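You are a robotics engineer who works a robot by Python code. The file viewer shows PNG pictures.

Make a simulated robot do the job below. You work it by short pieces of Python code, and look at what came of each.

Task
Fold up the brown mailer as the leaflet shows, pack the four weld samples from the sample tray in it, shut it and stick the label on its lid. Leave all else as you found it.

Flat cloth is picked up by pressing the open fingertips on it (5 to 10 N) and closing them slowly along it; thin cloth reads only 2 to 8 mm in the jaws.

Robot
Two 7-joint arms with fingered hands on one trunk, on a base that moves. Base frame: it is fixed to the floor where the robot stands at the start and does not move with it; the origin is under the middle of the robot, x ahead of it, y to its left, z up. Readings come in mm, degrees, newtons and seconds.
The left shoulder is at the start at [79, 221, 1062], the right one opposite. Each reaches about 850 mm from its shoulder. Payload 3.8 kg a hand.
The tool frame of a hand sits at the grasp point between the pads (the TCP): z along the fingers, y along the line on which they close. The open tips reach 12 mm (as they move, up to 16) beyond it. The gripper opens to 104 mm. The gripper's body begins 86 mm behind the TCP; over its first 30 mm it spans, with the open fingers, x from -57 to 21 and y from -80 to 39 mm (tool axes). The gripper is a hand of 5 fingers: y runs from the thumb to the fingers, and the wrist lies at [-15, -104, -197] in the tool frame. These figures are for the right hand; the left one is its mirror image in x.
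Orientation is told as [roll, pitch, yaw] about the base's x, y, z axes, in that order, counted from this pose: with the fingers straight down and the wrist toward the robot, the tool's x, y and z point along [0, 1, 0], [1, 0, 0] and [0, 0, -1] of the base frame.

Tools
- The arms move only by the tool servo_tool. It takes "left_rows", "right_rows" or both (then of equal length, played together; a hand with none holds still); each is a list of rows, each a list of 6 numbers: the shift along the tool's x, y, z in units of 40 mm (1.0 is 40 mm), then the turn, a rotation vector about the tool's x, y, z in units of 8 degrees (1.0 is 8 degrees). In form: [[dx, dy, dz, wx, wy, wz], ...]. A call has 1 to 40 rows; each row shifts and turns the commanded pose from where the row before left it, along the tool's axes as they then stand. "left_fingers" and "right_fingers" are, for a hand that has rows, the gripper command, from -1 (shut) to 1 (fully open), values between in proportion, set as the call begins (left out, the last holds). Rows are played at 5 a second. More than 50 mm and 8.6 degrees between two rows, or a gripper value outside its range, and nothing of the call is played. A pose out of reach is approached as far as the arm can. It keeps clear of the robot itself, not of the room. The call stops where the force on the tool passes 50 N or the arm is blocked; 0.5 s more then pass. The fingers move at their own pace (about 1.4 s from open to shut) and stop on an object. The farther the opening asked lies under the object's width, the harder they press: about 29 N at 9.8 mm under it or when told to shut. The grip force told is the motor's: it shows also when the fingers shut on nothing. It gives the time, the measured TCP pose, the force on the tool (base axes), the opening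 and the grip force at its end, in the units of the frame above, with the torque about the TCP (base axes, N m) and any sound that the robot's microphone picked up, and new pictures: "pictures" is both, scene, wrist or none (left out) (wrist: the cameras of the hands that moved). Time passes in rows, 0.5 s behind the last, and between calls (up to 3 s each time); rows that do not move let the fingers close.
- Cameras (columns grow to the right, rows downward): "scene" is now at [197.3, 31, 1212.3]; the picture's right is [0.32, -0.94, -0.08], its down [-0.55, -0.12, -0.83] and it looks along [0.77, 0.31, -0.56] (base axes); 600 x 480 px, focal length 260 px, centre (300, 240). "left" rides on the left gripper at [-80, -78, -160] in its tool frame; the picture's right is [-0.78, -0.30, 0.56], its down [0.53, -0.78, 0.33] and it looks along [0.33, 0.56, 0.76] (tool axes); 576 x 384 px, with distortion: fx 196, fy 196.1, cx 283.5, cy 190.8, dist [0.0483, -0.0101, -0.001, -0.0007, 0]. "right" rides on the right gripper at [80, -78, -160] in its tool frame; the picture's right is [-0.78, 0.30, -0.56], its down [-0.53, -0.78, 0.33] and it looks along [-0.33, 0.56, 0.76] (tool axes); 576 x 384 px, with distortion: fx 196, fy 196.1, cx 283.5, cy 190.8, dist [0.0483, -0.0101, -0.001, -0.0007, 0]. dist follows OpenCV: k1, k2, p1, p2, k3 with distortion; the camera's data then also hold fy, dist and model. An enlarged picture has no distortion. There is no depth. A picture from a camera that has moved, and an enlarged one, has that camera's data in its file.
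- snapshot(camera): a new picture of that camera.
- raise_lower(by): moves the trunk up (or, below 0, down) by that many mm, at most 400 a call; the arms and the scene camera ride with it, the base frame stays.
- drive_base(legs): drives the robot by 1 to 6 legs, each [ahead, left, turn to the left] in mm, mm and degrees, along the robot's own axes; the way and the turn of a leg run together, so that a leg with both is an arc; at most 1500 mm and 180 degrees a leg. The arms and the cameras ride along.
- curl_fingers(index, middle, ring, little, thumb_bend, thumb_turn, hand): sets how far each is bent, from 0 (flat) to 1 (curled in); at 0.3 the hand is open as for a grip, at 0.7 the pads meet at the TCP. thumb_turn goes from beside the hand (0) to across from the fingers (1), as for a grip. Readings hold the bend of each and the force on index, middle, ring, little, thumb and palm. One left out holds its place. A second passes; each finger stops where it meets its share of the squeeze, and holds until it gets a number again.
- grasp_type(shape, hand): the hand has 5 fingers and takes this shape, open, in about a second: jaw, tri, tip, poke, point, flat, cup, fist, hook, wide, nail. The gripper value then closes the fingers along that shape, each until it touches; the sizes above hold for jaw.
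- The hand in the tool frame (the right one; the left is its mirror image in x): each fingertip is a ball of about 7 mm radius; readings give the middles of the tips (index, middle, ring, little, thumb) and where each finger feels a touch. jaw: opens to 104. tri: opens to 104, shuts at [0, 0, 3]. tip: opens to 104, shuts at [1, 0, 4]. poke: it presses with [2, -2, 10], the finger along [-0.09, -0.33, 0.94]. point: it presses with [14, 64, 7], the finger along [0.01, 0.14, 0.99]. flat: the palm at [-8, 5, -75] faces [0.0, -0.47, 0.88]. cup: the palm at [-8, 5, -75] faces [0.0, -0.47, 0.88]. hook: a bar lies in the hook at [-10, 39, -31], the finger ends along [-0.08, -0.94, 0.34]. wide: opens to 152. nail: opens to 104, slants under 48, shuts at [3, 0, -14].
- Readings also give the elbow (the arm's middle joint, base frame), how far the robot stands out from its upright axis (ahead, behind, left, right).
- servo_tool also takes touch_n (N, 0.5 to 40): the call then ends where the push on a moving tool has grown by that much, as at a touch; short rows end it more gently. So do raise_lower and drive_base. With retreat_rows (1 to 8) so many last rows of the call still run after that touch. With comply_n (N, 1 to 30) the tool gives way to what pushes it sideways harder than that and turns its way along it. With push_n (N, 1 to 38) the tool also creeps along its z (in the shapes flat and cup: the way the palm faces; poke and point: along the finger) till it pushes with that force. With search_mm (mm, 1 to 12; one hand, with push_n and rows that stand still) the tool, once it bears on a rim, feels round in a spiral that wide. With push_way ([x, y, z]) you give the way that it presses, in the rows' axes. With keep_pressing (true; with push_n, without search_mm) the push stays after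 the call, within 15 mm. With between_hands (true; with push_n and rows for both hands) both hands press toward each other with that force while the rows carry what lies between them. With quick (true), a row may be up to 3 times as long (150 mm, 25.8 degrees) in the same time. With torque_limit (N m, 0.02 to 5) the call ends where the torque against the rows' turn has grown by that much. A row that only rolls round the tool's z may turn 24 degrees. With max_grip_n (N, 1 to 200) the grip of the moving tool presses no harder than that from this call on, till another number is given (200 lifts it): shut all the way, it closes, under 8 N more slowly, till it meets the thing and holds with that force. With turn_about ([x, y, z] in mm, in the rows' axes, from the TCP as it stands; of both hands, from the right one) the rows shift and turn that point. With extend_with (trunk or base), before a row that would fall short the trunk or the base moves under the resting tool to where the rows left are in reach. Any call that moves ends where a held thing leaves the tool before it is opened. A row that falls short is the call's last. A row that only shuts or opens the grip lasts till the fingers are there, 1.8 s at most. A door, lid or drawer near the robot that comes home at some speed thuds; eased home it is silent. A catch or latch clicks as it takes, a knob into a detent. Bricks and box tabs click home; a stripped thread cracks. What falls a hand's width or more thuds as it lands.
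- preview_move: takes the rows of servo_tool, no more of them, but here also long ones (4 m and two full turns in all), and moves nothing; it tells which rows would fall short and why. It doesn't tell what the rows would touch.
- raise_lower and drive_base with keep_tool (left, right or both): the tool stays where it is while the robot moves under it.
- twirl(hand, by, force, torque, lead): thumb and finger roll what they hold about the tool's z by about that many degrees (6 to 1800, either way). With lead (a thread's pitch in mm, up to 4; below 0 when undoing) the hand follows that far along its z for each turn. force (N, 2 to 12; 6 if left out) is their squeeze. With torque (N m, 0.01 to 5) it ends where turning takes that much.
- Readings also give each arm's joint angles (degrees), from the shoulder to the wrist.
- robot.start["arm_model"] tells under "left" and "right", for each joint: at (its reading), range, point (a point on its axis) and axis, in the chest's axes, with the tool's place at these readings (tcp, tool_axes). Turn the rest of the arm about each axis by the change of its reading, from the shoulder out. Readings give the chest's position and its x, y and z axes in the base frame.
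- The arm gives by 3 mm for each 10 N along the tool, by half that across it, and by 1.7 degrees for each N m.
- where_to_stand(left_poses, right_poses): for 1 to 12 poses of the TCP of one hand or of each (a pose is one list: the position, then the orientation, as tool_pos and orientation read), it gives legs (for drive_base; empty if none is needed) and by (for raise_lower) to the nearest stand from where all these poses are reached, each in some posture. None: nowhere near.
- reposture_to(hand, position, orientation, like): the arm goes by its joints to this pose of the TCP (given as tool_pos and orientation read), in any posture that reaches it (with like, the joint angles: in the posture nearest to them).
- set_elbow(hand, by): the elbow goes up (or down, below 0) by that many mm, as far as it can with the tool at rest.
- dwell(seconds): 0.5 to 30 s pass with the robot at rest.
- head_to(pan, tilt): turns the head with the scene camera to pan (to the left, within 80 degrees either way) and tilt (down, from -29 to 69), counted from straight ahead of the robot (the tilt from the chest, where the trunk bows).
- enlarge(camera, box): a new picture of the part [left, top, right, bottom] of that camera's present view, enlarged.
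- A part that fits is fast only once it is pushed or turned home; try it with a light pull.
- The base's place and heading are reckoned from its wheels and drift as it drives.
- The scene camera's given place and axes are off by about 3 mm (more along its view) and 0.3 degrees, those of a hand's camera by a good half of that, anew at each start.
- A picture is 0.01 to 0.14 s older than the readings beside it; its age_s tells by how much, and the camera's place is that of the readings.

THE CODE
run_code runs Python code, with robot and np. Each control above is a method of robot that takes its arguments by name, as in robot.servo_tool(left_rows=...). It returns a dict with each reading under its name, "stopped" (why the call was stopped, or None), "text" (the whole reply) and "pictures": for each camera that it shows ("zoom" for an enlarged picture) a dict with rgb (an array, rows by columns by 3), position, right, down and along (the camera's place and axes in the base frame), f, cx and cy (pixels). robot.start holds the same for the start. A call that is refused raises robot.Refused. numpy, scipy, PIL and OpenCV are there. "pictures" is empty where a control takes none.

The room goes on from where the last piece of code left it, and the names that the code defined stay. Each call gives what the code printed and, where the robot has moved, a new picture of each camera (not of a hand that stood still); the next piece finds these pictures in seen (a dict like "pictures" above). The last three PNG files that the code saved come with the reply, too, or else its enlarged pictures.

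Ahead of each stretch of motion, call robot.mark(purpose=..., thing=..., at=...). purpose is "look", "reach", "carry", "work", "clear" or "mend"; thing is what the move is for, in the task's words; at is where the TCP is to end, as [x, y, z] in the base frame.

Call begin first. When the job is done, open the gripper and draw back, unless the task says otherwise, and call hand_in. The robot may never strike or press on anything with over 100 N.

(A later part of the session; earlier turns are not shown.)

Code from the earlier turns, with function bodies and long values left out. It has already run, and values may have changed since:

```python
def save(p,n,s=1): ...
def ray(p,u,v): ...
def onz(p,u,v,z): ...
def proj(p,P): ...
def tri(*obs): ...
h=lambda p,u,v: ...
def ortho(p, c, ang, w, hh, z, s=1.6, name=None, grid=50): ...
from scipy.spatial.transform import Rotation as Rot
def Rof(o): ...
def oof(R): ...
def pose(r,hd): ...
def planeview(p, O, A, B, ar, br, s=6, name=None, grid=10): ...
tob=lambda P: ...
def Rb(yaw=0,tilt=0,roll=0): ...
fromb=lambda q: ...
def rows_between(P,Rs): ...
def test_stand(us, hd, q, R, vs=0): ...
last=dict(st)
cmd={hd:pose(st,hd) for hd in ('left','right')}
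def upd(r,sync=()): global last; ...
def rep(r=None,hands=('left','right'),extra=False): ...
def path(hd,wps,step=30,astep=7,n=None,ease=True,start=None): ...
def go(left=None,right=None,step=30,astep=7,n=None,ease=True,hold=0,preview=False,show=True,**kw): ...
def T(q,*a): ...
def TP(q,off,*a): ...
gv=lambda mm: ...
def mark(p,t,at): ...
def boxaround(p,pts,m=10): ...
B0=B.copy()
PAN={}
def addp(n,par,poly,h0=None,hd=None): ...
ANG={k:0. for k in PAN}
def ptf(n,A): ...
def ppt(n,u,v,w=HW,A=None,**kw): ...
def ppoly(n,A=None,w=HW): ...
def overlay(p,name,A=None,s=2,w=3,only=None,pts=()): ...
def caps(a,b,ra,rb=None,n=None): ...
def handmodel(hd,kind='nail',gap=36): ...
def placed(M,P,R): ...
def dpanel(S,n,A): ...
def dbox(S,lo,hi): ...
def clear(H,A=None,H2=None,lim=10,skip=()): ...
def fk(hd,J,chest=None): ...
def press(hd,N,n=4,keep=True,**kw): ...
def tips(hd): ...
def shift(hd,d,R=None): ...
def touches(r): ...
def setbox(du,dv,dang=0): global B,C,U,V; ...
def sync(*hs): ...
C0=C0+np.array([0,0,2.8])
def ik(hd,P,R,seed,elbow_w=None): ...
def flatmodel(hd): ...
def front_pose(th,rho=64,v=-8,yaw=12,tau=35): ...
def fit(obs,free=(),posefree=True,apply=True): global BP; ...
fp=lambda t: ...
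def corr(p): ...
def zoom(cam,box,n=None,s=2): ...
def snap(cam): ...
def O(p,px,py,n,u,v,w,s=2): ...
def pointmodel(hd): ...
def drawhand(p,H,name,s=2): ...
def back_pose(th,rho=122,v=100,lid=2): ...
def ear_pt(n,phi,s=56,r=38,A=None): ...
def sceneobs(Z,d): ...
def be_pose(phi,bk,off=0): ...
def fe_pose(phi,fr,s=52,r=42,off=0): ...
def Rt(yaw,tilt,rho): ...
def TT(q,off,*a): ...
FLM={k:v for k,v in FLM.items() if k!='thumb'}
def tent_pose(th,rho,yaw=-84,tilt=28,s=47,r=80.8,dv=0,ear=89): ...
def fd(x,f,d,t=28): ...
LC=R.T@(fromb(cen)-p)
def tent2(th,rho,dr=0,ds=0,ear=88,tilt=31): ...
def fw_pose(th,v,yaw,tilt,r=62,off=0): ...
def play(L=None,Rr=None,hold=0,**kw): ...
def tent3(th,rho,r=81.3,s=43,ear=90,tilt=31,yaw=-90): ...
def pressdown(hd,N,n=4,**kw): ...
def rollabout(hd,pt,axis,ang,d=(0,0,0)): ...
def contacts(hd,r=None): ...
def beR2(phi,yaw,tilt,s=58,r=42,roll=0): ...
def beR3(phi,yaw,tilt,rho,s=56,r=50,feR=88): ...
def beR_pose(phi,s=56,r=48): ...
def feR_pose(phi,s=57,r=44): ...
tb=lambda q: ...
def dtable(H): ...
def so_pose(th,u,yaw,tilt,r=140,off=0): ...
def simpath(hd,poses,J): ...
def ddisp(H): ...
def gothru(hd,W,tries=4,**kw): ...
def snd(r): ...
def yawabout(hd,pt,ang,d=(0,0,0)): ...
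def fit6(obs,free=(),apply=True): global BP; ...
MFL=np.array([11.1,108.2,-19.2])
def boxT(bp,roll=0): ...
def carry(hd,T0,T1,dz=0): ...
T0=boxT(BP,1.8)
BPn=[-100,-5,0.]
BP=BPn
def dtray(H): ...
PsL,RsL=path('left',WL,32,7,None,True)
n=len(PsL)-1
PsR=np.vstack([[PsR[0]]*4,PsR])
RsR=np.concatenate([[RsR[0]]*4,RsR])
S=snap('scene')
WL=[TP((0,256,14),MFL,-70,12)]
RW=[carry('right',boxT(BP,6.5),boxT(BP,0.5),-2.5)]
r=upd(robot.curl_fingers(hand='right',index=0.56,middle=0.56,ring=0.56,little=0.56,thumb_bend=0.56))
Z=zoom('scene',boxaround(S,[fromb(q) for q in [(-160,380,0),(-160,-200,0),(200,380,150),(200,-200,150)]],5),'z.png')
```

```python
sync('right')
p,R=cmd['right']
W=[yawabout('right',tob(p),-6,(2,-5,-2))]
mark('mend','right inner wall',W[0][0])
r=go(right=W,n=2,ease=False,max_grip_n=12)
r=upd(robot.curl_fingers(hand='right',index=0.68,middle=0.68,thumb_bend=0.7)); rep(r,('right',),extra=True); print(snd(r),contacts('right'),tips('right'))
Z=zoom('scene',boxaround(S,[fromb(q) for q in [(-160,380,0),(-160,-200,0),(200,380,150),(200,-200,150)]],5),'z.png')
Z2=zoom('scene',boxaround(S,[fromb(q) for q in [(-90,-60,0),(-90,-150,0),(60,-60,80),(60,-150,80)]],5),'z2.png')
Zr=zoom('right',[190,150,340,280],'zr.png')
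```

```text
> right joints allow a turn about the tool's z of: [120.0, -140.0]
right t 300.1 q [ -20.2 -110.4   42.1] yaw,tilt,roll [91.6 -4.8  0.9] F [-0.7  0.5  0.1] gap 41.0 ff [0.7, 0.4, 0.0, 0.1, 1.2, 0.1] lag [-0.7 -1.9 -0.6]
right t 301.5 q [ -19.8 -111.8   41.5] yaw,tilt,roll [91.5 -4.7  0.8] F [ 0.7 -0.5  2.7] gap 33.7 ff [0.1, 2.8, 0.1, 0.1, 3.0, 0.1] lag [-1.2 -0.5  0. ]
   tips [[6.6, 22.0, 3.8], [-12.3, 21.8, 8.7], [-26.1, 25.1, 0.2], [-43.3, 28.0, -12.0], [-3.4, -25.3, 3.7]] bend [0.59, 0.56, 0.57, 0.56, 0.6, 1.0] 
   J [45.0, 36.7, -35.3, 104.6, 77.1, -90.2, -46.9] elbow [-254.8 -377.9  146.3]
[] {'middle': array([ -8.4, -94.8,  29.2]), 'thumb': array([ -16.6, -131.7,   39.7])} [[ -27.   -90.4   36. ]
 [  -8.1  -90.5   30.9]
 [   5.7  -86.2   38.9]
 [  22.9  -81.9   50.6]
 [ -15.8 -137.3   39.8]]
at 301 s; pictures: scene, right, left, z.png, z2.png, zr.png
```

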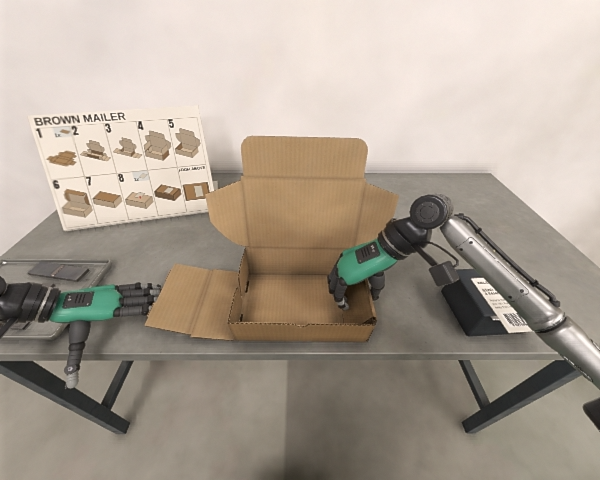

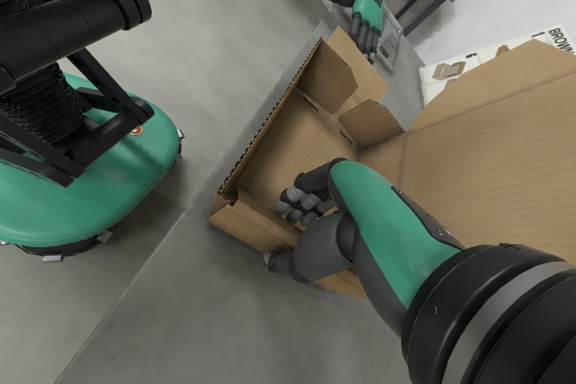

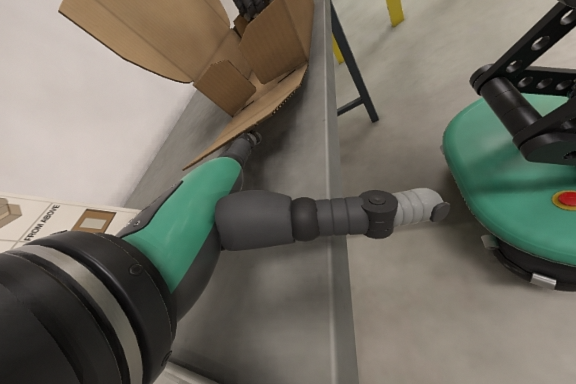

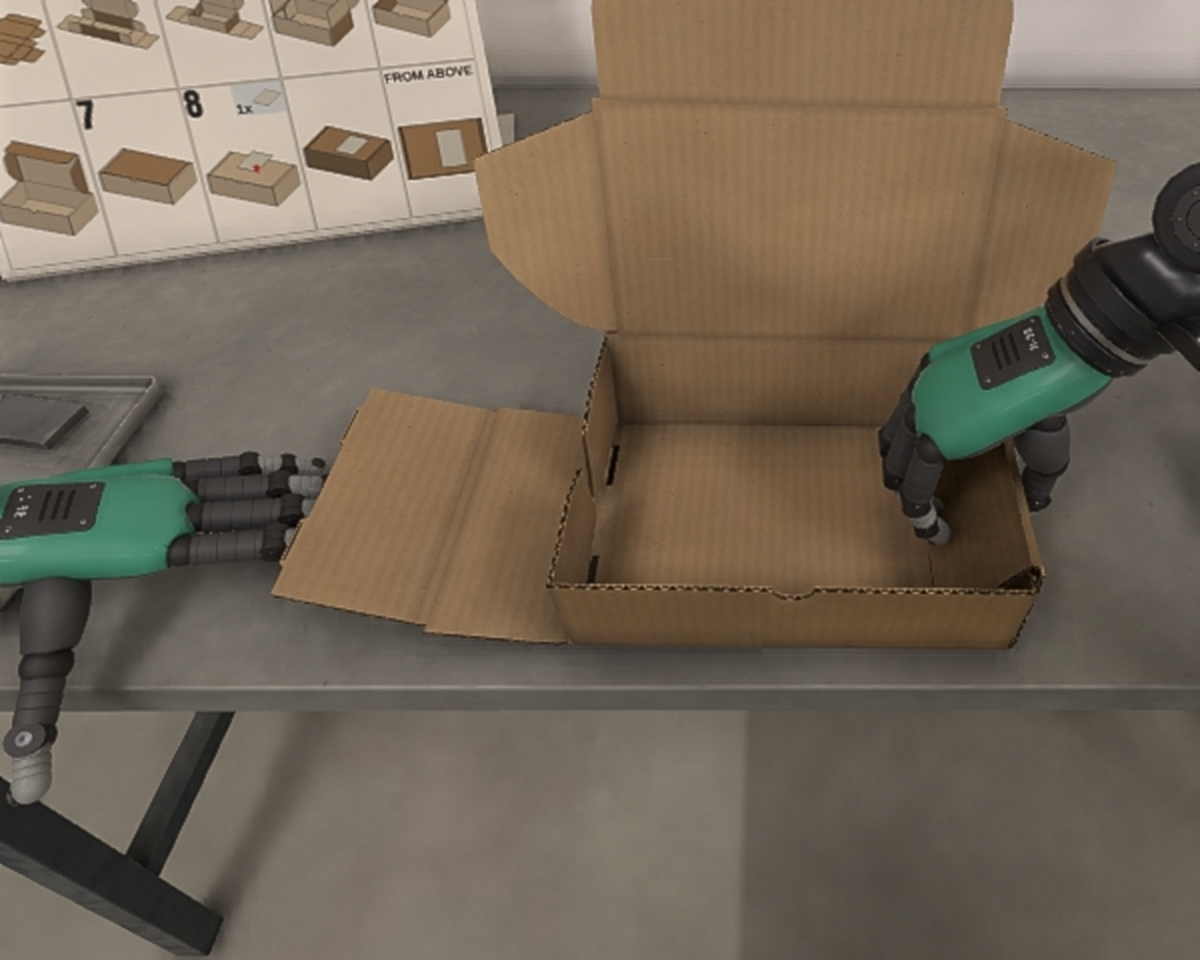

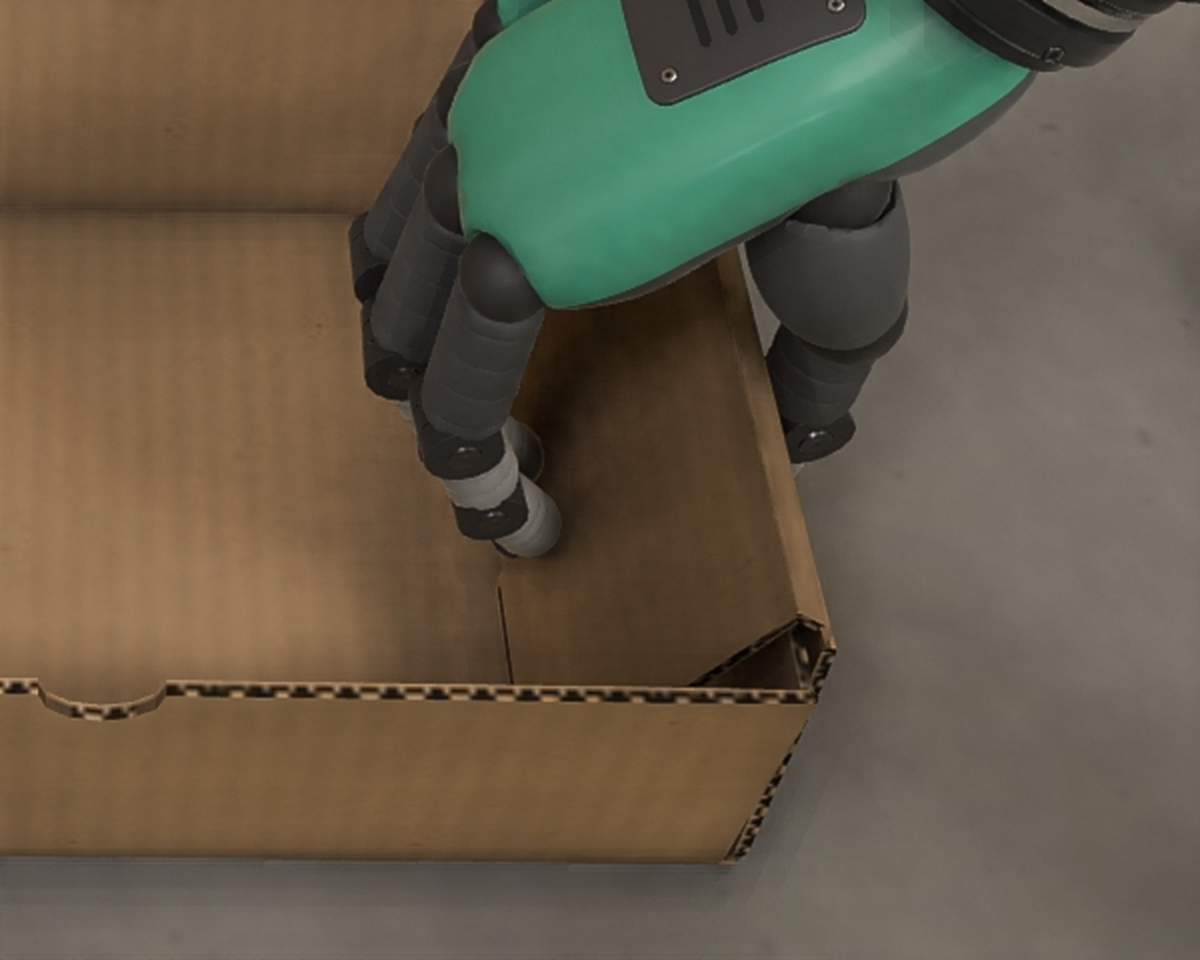

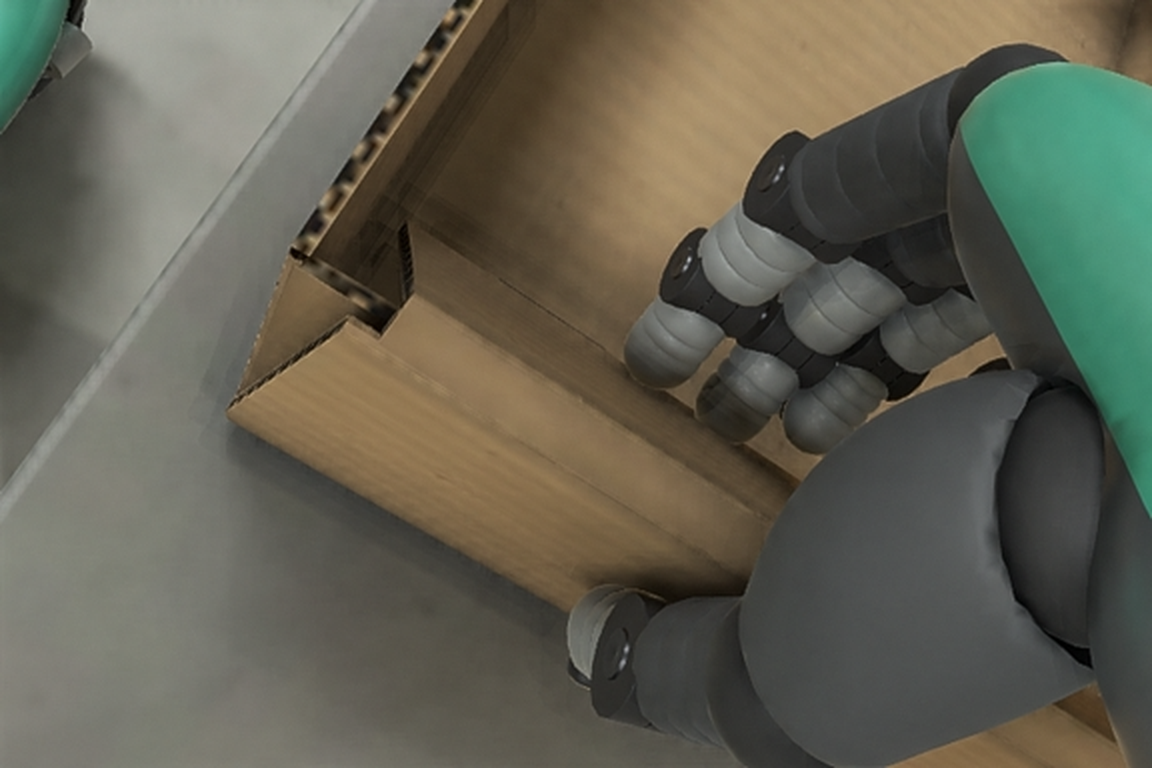

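```python
import inspect
print({k:(v['poly'],{kk:vv for kk,vv in v.items() if kk!='poly'}) for k,v in PAN.items() if k in('soR','srR','siR','feR','lid','leR','tuck','front')})
S=snap('scene'); save(S,'a.png',2)
Rr=snap('right'); save(Rr,'b.png',2)
Ll=snap('left'); save(Ll,'c.png',2)
rep(extra=True)
```

```text
{'front': (array([[ -80.4, -122.1],
       [-158.4, -122.1],
       [-158.4,  122.1],
       [ -80.4,  122.1]]), {'par': 'base', 'h0': (np.float64(-80.43299999999999), np.float64(0.0)), 'hd': (-1, 0)}), 'lid': (array([[ 158.4, -113.2],
       [ 316.3, -113.2],
       [ 316.3,  113.2],
       [ 158.4,  113.2]]), {'par': 'back', 'h0': (np.float64(158.3835), np.float64(0.0)), 'hd': (1, 0)}), 'tuck': (array([[ 316.3, -109.2],
       [ 372.4, -109.2],
       [ 383.3, -103.3],
       [ 388.3,  -91.4],
       [ 388.3,   91.4],
       [ 383.3,  103.3],
       [ 372.4,  109.2],
       [ 316.3,  109.2]]), {'par': 'lid', 'h0': (np.float64(316.27049999999997), np.float64(0.0)), 'hd': (1, 0)}), 'feR': (array([[ -83.4, -122.1],
       [ -83.4, -198.6],
       [-140. , -198.6],
       [-152.9, -173.8],
       [-155.9, -122.1]]), {'par': 'front', 'h0': (np.float64(0.0), np.float64(-122.139)), 'hd': (0, -1)}), 'leR': (array([[ 160.9, -113.2],
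       [ 166.8, -134.1],
       [ 188.7, -158.9],
       [ 227.4, -182.7],
       [ 287. , -182.7],
       [ 309.8, -113.2]]), {'par': 'lid', 'h0': (np.float64(0.0), np.float64(-113.202)), 'hd': (0, -1)}), 'soR': (array([[ -81.4, -124.6],
       [ -81.4, -202.6],
       [  81.4, -202.6],
       [  81.4, -124.6]]), {'par': 'base', 'h0': (np.float64(0.0), np.float64(-124.6215)), 'hd': (0, -1)}), 'srR': (array([[ -78.4, -202.6],
       [ -78.4, -210. ],
       [  78.4, -210. ],
       [  78.4, -202.6]]), {'par': 'soR', 'h0': (np.float64(0.0), np.float64(-202.572)), 'hd': (0, -1)}), 'siR': (array([[ -78.4, -210. ],
       [ -76.5, -286. ],
       [  76.5, -286. ],
       [  78.4, -210. ]]), {'par': 'srR', 'h0': (np.float64(0.0), np.float64(-210.0195)), 'hd': (0, -1)})}
left t 301.5 q [-45.3 349.2 -27.1] yaw,tilt,roll [-70.   12.2  -0.1] F [ 0.5 -0.3 -0.8] gap 159.4 ff [0.9, 0.1, 0.0, 0.1, 0.1, 0.1] lag [ 0.1 -1.3 -0.2]
   tips [[-12.9, 99.6, -30.9], [11.3, 107.1, -21.1], [32.6, 98.2, -24.2], [54.2, 76.1, -37.5], [-96.2, -52.3, -52.2]] bend [0.0, 0.0, 0.0, 0.0, 0.17, 0.25] 
   J [0.4, 61.9, 0.9, 94.0, 109.8, -68.5, -78.9] elbow [-408.1  483.2  192.5]
right t 301.5 q [ -19.8 -111.8   41.5] yaw,tilt,roll [91.5 -4.7  0.8] F [ 0.7 -0.5  2.7] gap 33.7 ff [0.1, 2.8, 0.1, 0.1, 3.0, 0.1] lag [-1.2 -0.5  0. ]
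   tips [[6.6, 22.0, 3.8], [-12.3, 21.8, 8.7], [-26.1, 25.1, 0.2], [-43.3, 28.0, -12.0], [-3.4, -25.3, 3.7]] bend [0.59, 0.56, 0.57, 0.56, 0.6, 1.0] 
   J [45.0, 36.7, -35.3, 104.6, 77.1, -90.2, -46.9] elbow [-254.8 -377.9  146.3]
at 301 s; pictures: a.png, b.png, c.png
```

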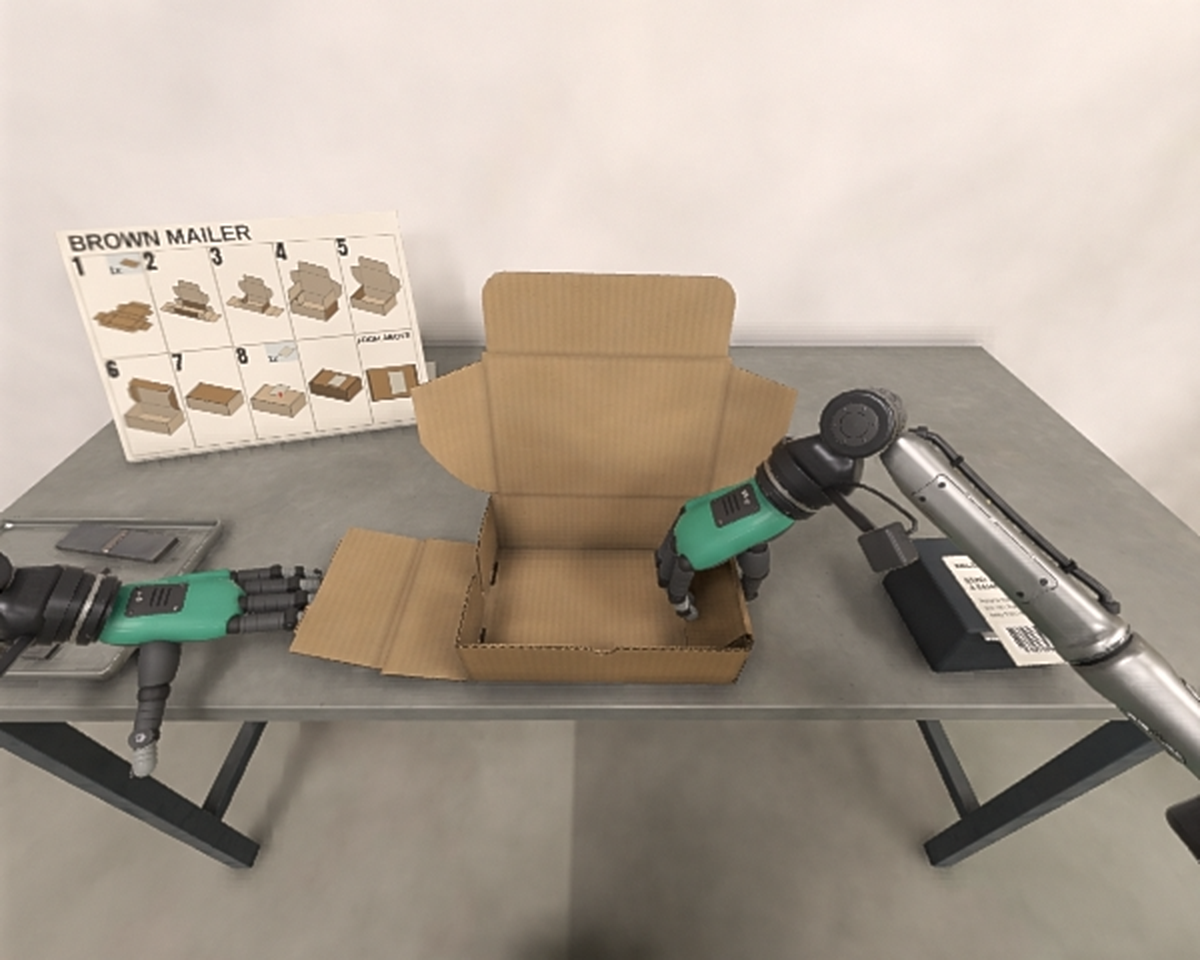

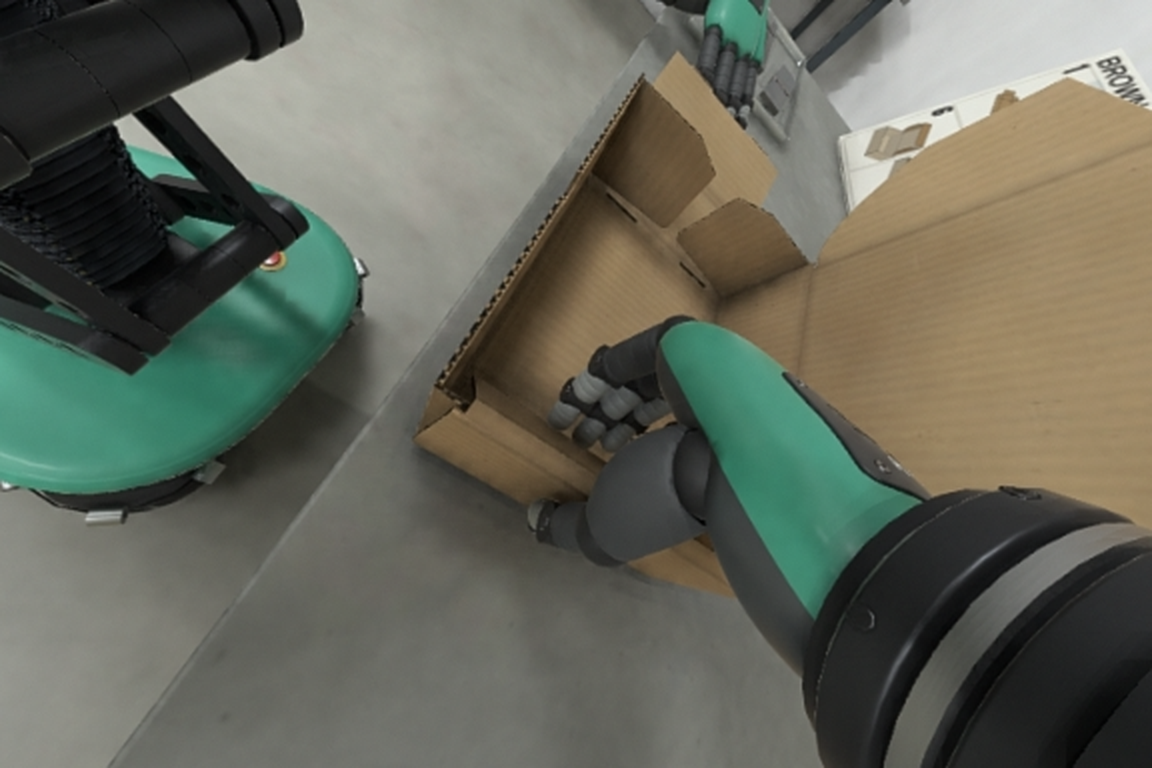

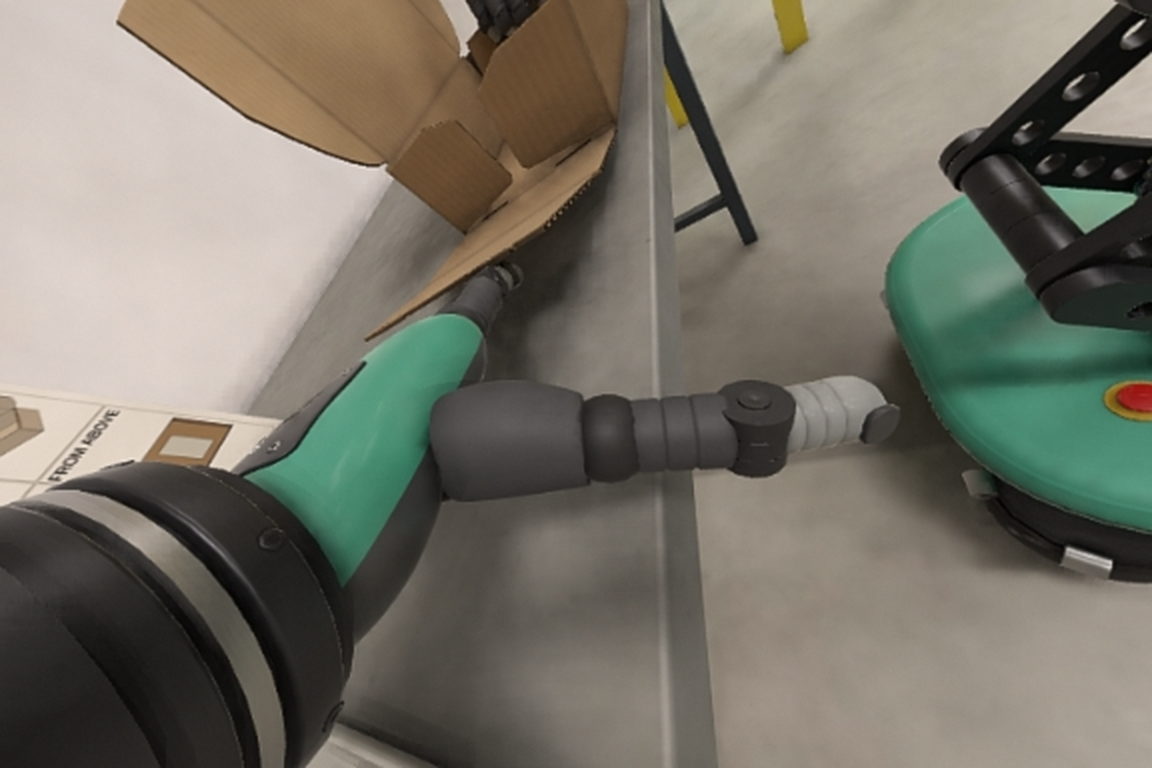

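```python
Z1=zoom('right',[190,150,330,290],'a.png')
Z2=zoom('scene',[290,240,400,350],'b.png')
Z3=zoom('right',[270,10,430,170],'c.png')
print(Z1['rgb'].shape,Z2['rgb'].shape,Z3['rgb'].shape)
```

```text
(384, 576, 3) (480, 600, 3) (384, 576, 3)
at 301 s; pictures: a.png, b.png, c.png
```

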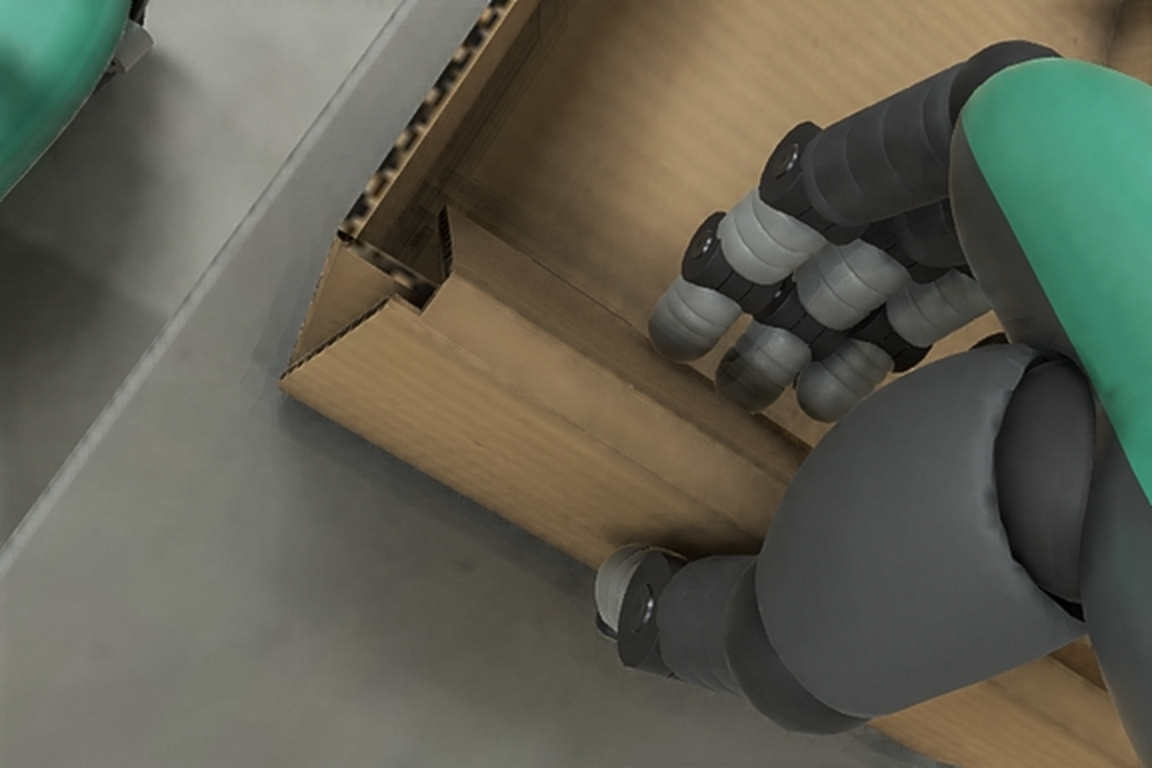

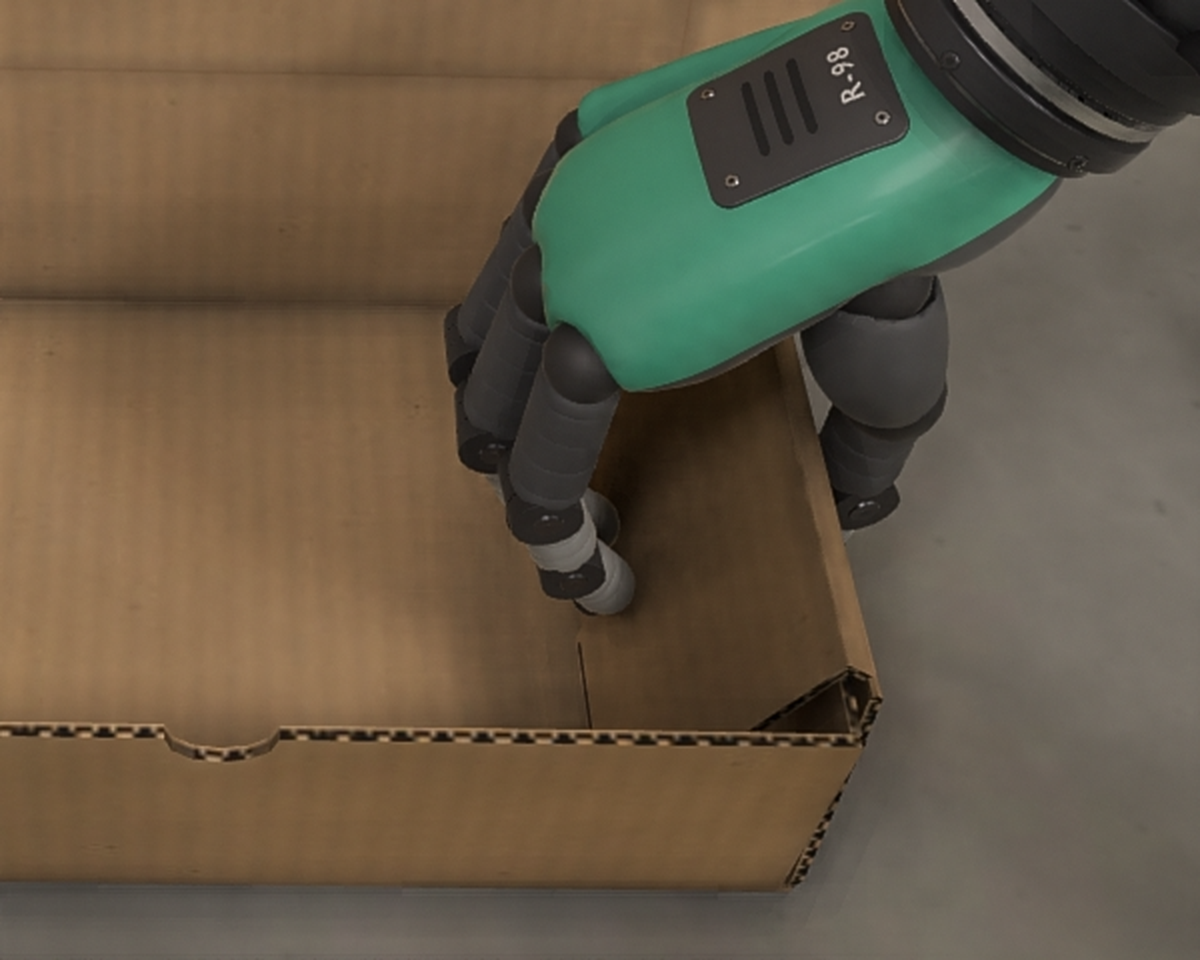

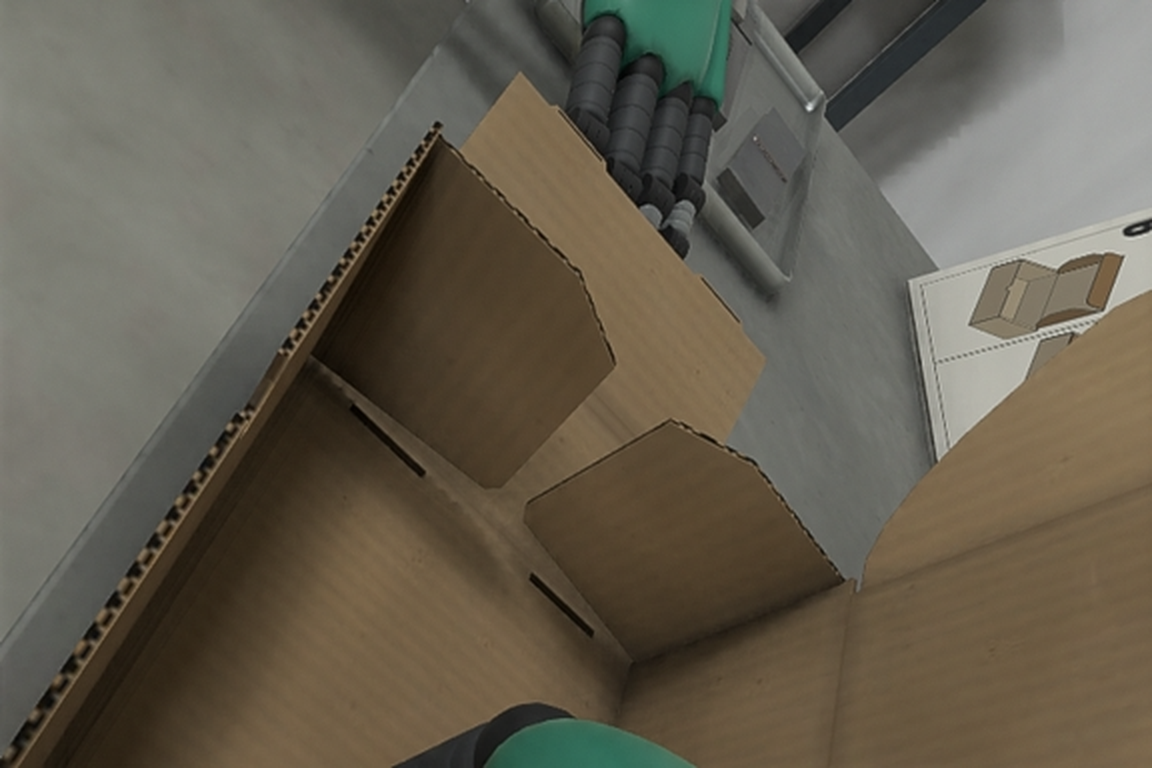

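```python
obs=[(Z1,281,381,2,'soR',-81.4,-124.6,0),(Z1,390,298,2,'soR',-81.4,-202.6,1.5),(Z1,422,313,2,'srR',-78.4,-202.6,0),(Z1,452,272,2,'srR',-78.4,-210,0),
(Z1,448,205,2,'siR',-76.5,-286,0),(Z1,343,232,2,'front',-158.4,-122.1,1.5),
(Z2,850,668,2,'srR',-78.4,-210,0),(Z2,882,698,2,'srR',-78.4,-202.6,0),(Z2,862,738,2,'front',-158.4,-122.1,1.5),(Z2,790,890,2,'front',-80.4,-122.1,0),
(Z3,438,123,2,'front',-158.4,122.1,1.5),(Z3,855,580,2,'back',158.4,122.1,3),(Z3,632,662,2,'base',79,120.5,3),
(Z3,578,272,2,'feL',-155.9+3,173.8,1.5),(Z3,615,365,2,'feL',-140,198.6,1.5),(Z3,672,420,2,'beL',140,198.6,1.5),(Z3,755,462,2,'beL',152.9,173.8,1.5)]
fit6(obs,free=('front','back','soR','srR','siR','feL','beL'),apply=False)
fit(obs,free=('front','back','soR','srR','siR','feL','beL'),apply=True)
overlay(Z1,'a.png',w=0);overlay(Z2,'b.png',w=0);overlay(Z3,'c.png',w=1.5)
```

```text
pose [-94.6  -9.7  -0.5] lift,rollU,pitchV [ 1.8  1.6 -0.7] {'front': np.float64(82.5), 'back': np.float64(82.2), 'soR': np.float64(89.4), 'srR': np.float64(54.8), 'siR': np.float64(99.0), 'feL': np.float64(90.4), 'beL': np.float64(88.8)} res [1.  0.1 1.4 1.1 1.9 0.7 0.4 3.6 1.  2.6 1.  1.3 0.6 0.1 0.2 0.3 0.6]
pose [-94.8  -9.5  -0.8] {'front': np.float64(81.9), 'back': np.float64(81.0), 'soR': np.float64(86.6), 'srR': np.float64(73.7), 'siR': np.float64(81.5), 'feL': np.float64(86.2), 'beL': np.float64(82.7)} res [0.5 0.5 0.7 1.1 2.3 2.9 0.9 5.2 1.2 2.6 3.5 4.9 5.7 1.6 2.1 0.7 1.1]
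at 301 s; pictures: a.png, b.png, c.png
```

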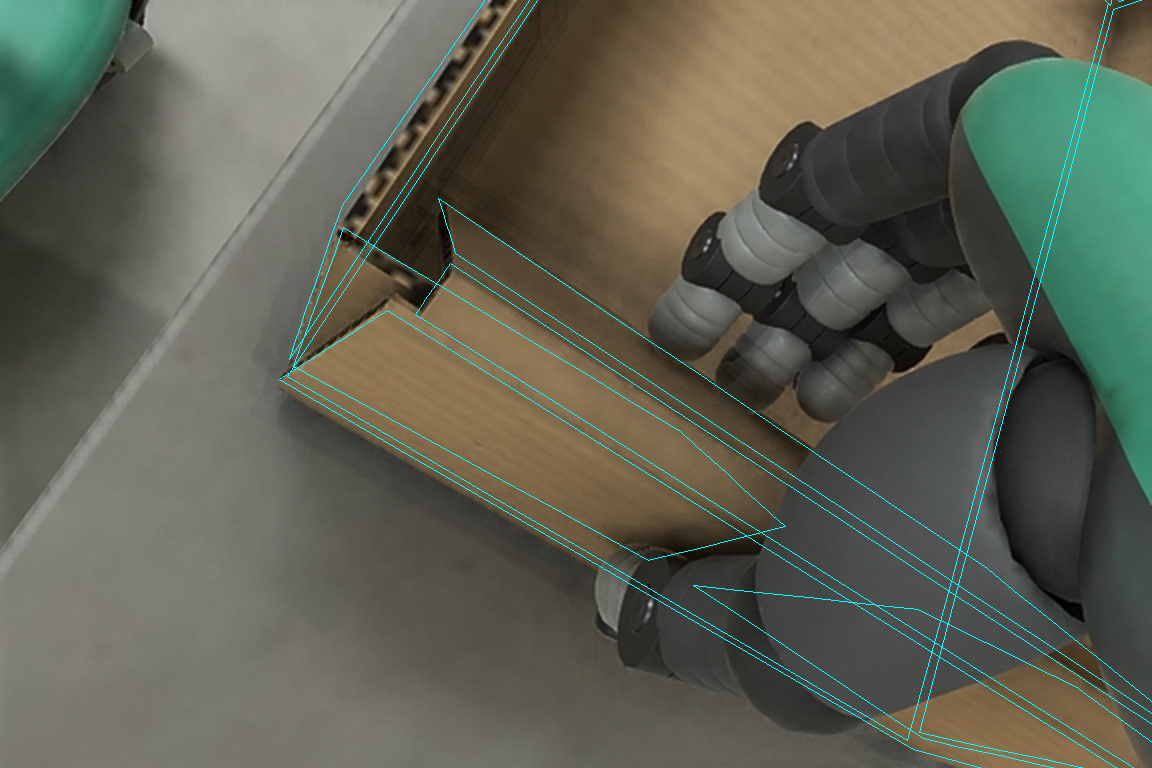

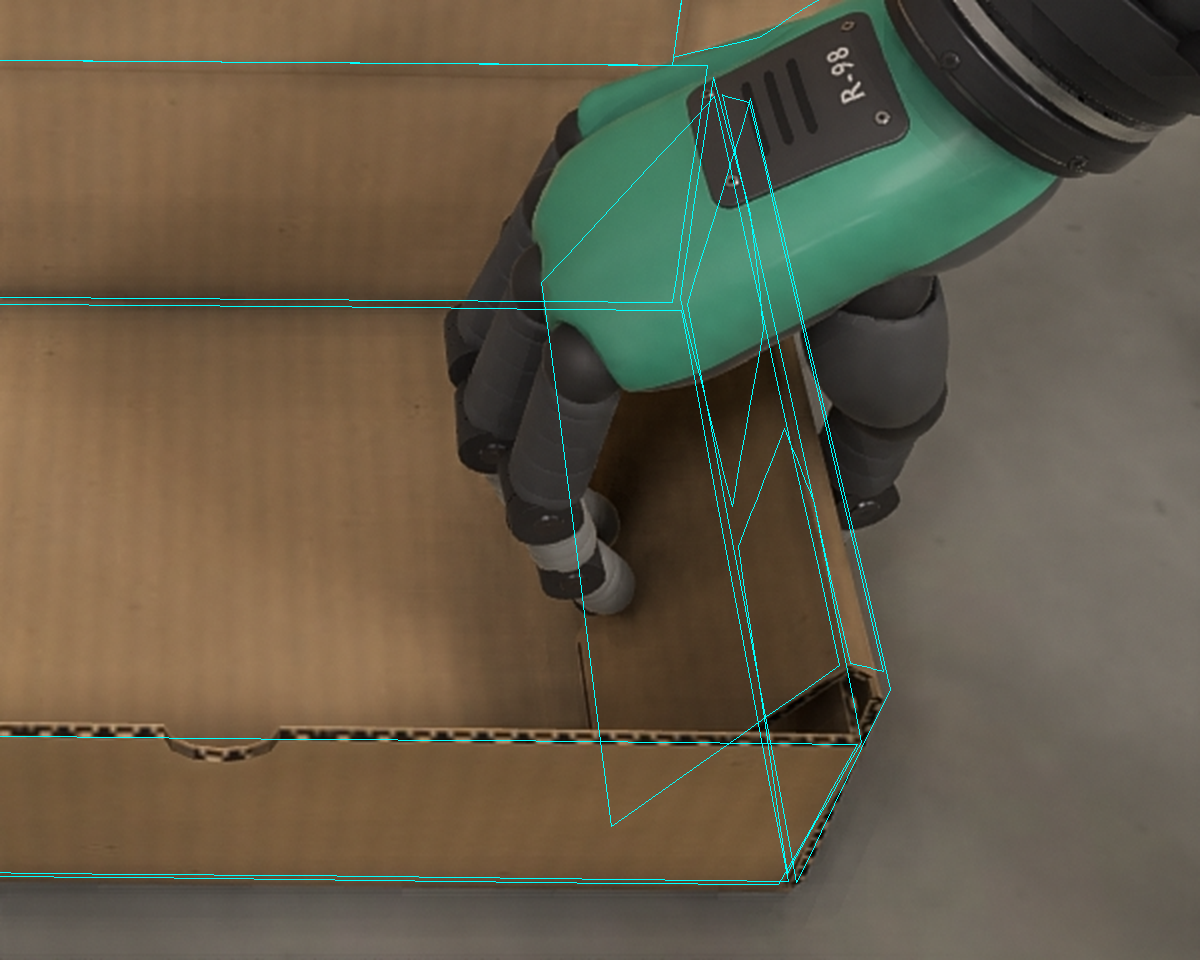

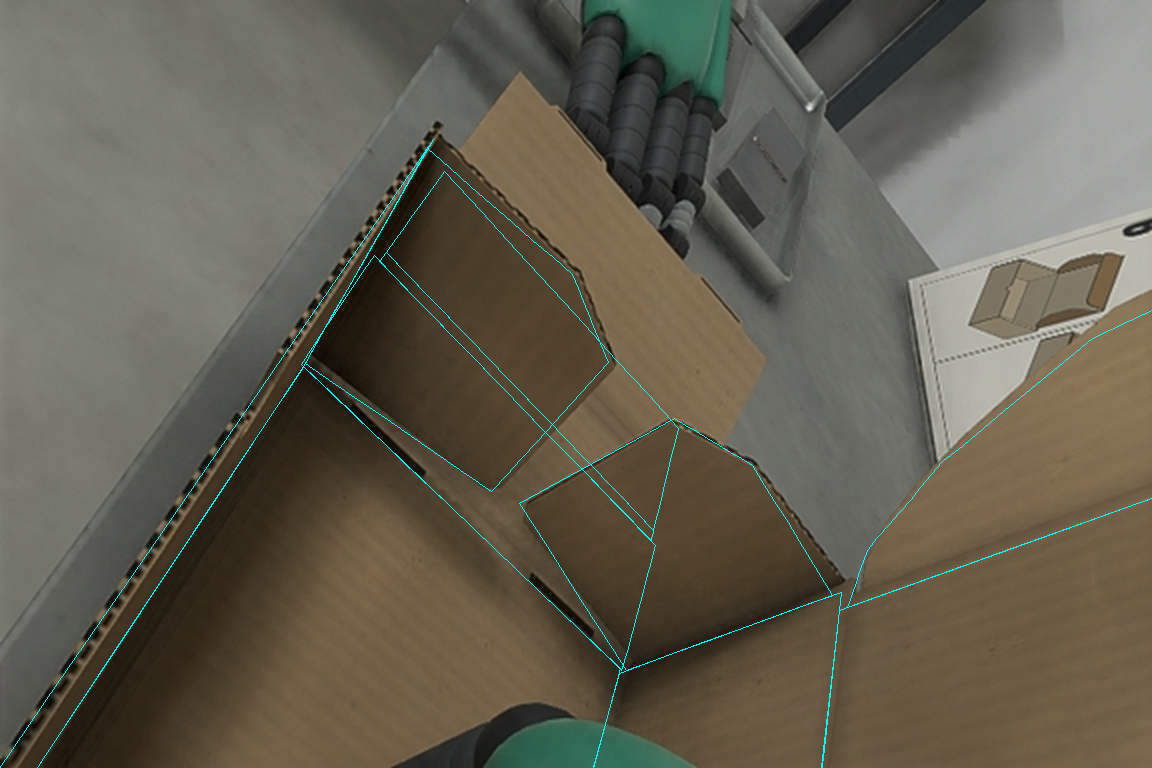

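```python
BP=[-94.6,-9.7,-0.5]; setbox(*BP); ANG.update(front=82.5,back=82.2,soR=89.4,srR=55,siR=99,feL=90,beL=89,lid=5)
sync('left','right'); rep()
HR=placed(handmodel('right','jaw',34),*pose(last,'right'))
print({k:v.shape for k,v in FLM.items()},MFL,LC)
print('apex',ppt('srR',-60,-210,0),ppt('srR',-60,-202.6,0))
print(tips('right'))
seed=np.array(last['left_joint angles'])
for u in (-58,-64):
  for yaw in (-25,-35,-45,-55):
    for tilt in (0,10):
        P,R=TP((u,-119.5,92),MFL,yaw,tilt)
        H=placed(FLM,P,R)
        J,e,el=ik('left',P,R,seed)
        print(u,yaw,tilt,clear(H,H2=HR,lim=6)[:5],round(e,1),J.round(0),el.round(0))
```

```text
left t 301.5 q [-53.8 353.5 -27.1] yaw,tilt,roll [-69.5  12.2  -0.1] F [ 0.6 -0.3 -0.8] gap 159.4 ff [0.9, 0.1, 0.0, 0.1, 0.1, 0.1] lag [0. 0. 0.]
right t 301.5 q [ -24.2 -107.3   41.5] yaw,tilt,roll [92.  -4.7  0.8] F [ 0.7 -0.4  2.7] gap 33.7 ff [0.1, 2.8, 0.1, 0.1, 3.0, 0.1] lag [0. 0. 0.]
{'wrist': (3, 4), 'cam': (8, 4), 'palm': (40, 4), 'index': (16, 4), 'others': (48, 4), 'thumb': (18, 4)} [ 11.1 108.2 -19.2] [ 52.1  47.7 -66.4]
apex [ -60.  -120.3   85. ] [ -60.  -126.3   80.7]
[[ -31.6  -86.    36. ]
 [ -12.8  -85.9   30.9]
 [   1.   -81.5   38.9]
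 [  18.2  -77.    50.6]
 [ -20.  -132.7   39.8]]
-58 -25 0 [(0, 'others', 'siR'), (0, 'others', 'srR'), (5, 'others', 'feR'), (5, 'others', 'soR'), (15, 'others', 'other thumb')] 0.0 [  18.   -3.  -57.  131.  -14. -106.   25.] [-364.  186.   46.]
-58 -25 10 [(0, 'others', 'siR'), (0, 'others', 'srR'), (5, 'others', 'feR'), (5, 'others', 'soR'), (15, 'others', 'other thumb')] 0.0 [  0.  -2. -56. 134. -28. -86.  17.] [-451.  189.   41.]
-58 -35 0 [(0, 'others', 'siR'), (0, 'others', 'srR'), (5, 'others', 'feR'), (5, 'others', 'soR'), (10, 'others', 'other index')] 0.0 [  19.    2.  -51.  134.   -2. -103.   17.] [-356.  211.   45.]
-58 -35 10 [(0, 'others', 'siR'), (0, 'others', 'srR'), (5, 'others', 'feR'), (5, 'others', 'soR'), (12, 'others', 'other index')] 0.0 [  0.   0. -48. 137. -14. -84.   5.] [-449.  204.   39.]
-58 -45 0 [(0, 'others', 'other index'), (0, 'others', 'siR'), (0, 'others', 'srR'), (3, 'others', 'other palm'), (5, 'others', 'feR')] 0.0 [  21.    6.  -46.  134.   11. -101.   10.] [-340.  238.   49.]
-58 -45 10 [(0, 'others', 'siR'), (0, 'others', 'srR'), (3, 'others', 'other index'), (5, 'others', 'feR'), (5, 'others', 'soR')] 0.0 [  5.   5. -41. 138.   3. -84.  -2.] [-423.  232.   37.]
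-58 -55 0 [(-9, 'others', 'other index'), (-5, 'others', 'other palm'), (0, 'others', 'siR'), (0, 'others', 'srR'), (5, 'others', 'feR')] 0.0 [ 26.  12. -41. 133.  26. -97.   3.] [-319.  266.   59.]
-58 -55 10 [(-7, 'others', 'other index'), (0, 'others', 'siR'), (0, 'others', 'srR'), (1, 'others', 'other palm'), (4, 'index', 'siR')] 0.0 [ 11.  11. -36. 136.  21. -83.  -8.] [-389.  265.   42.]
-64 -25 0 [(0, 'others', 'siR'), (0, 'others', 'srR'), (5, 'others', 'feR'), (5, 'others', 'soR'), (21, 'others', 'other thumb')] 0.0 [  17.   -3.  -58.  132.  -15. -106.   25.] [-369.  186.   45.]
-64 -25 10 [(0, 'others', 'siR'), (0, 'others', 'srR'), (5, 'others', 'feR'), (5, 'others', 'soR'), (21, 'others', 'other thumb')] 0.0 [ -1.  -2. -57. 134. -29. -86.  17.] [-456.  190.   41.]
-64 -35 0 [(0, 'others', 'siR'), (0, 'others', 'srR'), (5, 'others', 'feR'), (5, 'others', 'soR'), (16, 'others', 'other index')] 0.0 [  18.    1.  -52.  135.   -4. -104.   16.] [-362.  209.   44.]
-64 -35 10 [(0, 'others', 'siR'), (0, 'others', 'srR'), (5, 'others', 'feR'), (5, 'others', 'soR'), (18, 'others', 'other index')] 0.0 [ -1.   0. -49. 138. -15. -84.   6.] [-454.  205.   39.]
-64 -45 0 [(0, 'others', 'siR'), (0, 'others', 'srR'), (5, 'others', 'feR'), (5, 'others', 'soR'), (6, 'others', 'other index')] 0.0 [  20.    6.  -46.  135.   10. -101.    9.] [-346.  236.   48.]
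-64 -45 10 [(0, 'others', 'siR'), (0, 'others', 'srR'), (5, 'others', 'feR'), (5, 'others', 'soR'), (9, 'others', 'other index')] 0.0 [  4.   5. -42. 139.   2. -84.  -2.] [-429.  232.   37.]
-64 -55 0 [(-3, 'others', 'other index'), (-1, 'others', 'other palm'), (0, 'others', 'siR'), (0, 'others', 'srR'), (5, 'others', 'feR')] 0.0 [ 25.  11. -42. 134.  25. -98.   3.] [-324.  265.   57.]
-64 -55 10 [(-1, 'others', 'other index'), (0, 'others', 'siR'), (0, 'others', 'srR'), (5, 'others', 'feR'), (5, 'others', 'other palm')] 0.0 [ 10.  11. -37. 137.  20. -84.  -8.] [-394.  266.   41.]
at 301 s; pictures: none, as the robot has not moved
```

```python
print(tips('left'))
W=[TP((-30,305,18),MFL,-68,12),TP((-50,305,55),MFL,-64,10),TP((-70,240,115),MFL,-58,8),TP((-85,100,135),MFL,-50,6),TP((-80,-60,125),MFL,-42,5),TP((-62,-119,103),MFL,-38,5)]
Ps,Rs=path('left',W,30,7)
for P,R in zip(Ps,Rs):
    c=clear(placed(FLM,P,R),H2=HR,lim=8,skip=('soL','srL','siL'))
    if c: print(tob(P+R@MFL),c[:3])
go(left=W,preview=True)
```

```text
[[ -34.   263.9   24.2]
 [  -8.1  263.5   16.1]
 [   8.6  279.8   17.2]
 [  20.3  310.2   25.5]
 [-165.6  378.    13. ]]
[ -7.8 262.1  14.5] [(8, 'others', 'table')]
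[-73.3 -81.7 116.9] [(19, 'others', 'other index'), (19, 'others', 'other palm')]
[ -65.8 -106.6  107.6] [(10, 'others', 'other palm'), (14, 'others', 'other index')]
[ -62. -119.  103.] [(12, 'others', 'other index'), (12, 'others', 'other palm'), (17, 'others', 'other thumb')]
21 rows: left hand would fall short: row 11, 12, 13, 14, 15, 16, 17, 18, 19, 20, 21 (row 11: joint 4 at its end (1 is at the shoulder); short by 27.0 mm and 2.0 degrees; another posture of the arm reaches the last pose; with extend_with the robot looks for a place from which the rows are in reach)
left fingertips at the last pose, as now bent (base frame): [[532.0, 175.0, 910.0], [550.0, 193.0, 901.0], [551.0, 216.0, 904.0], [541.0, 247.0, 915.0], [358.0, 172.0, 919.0]]
at 301 s; pictures: scene
```

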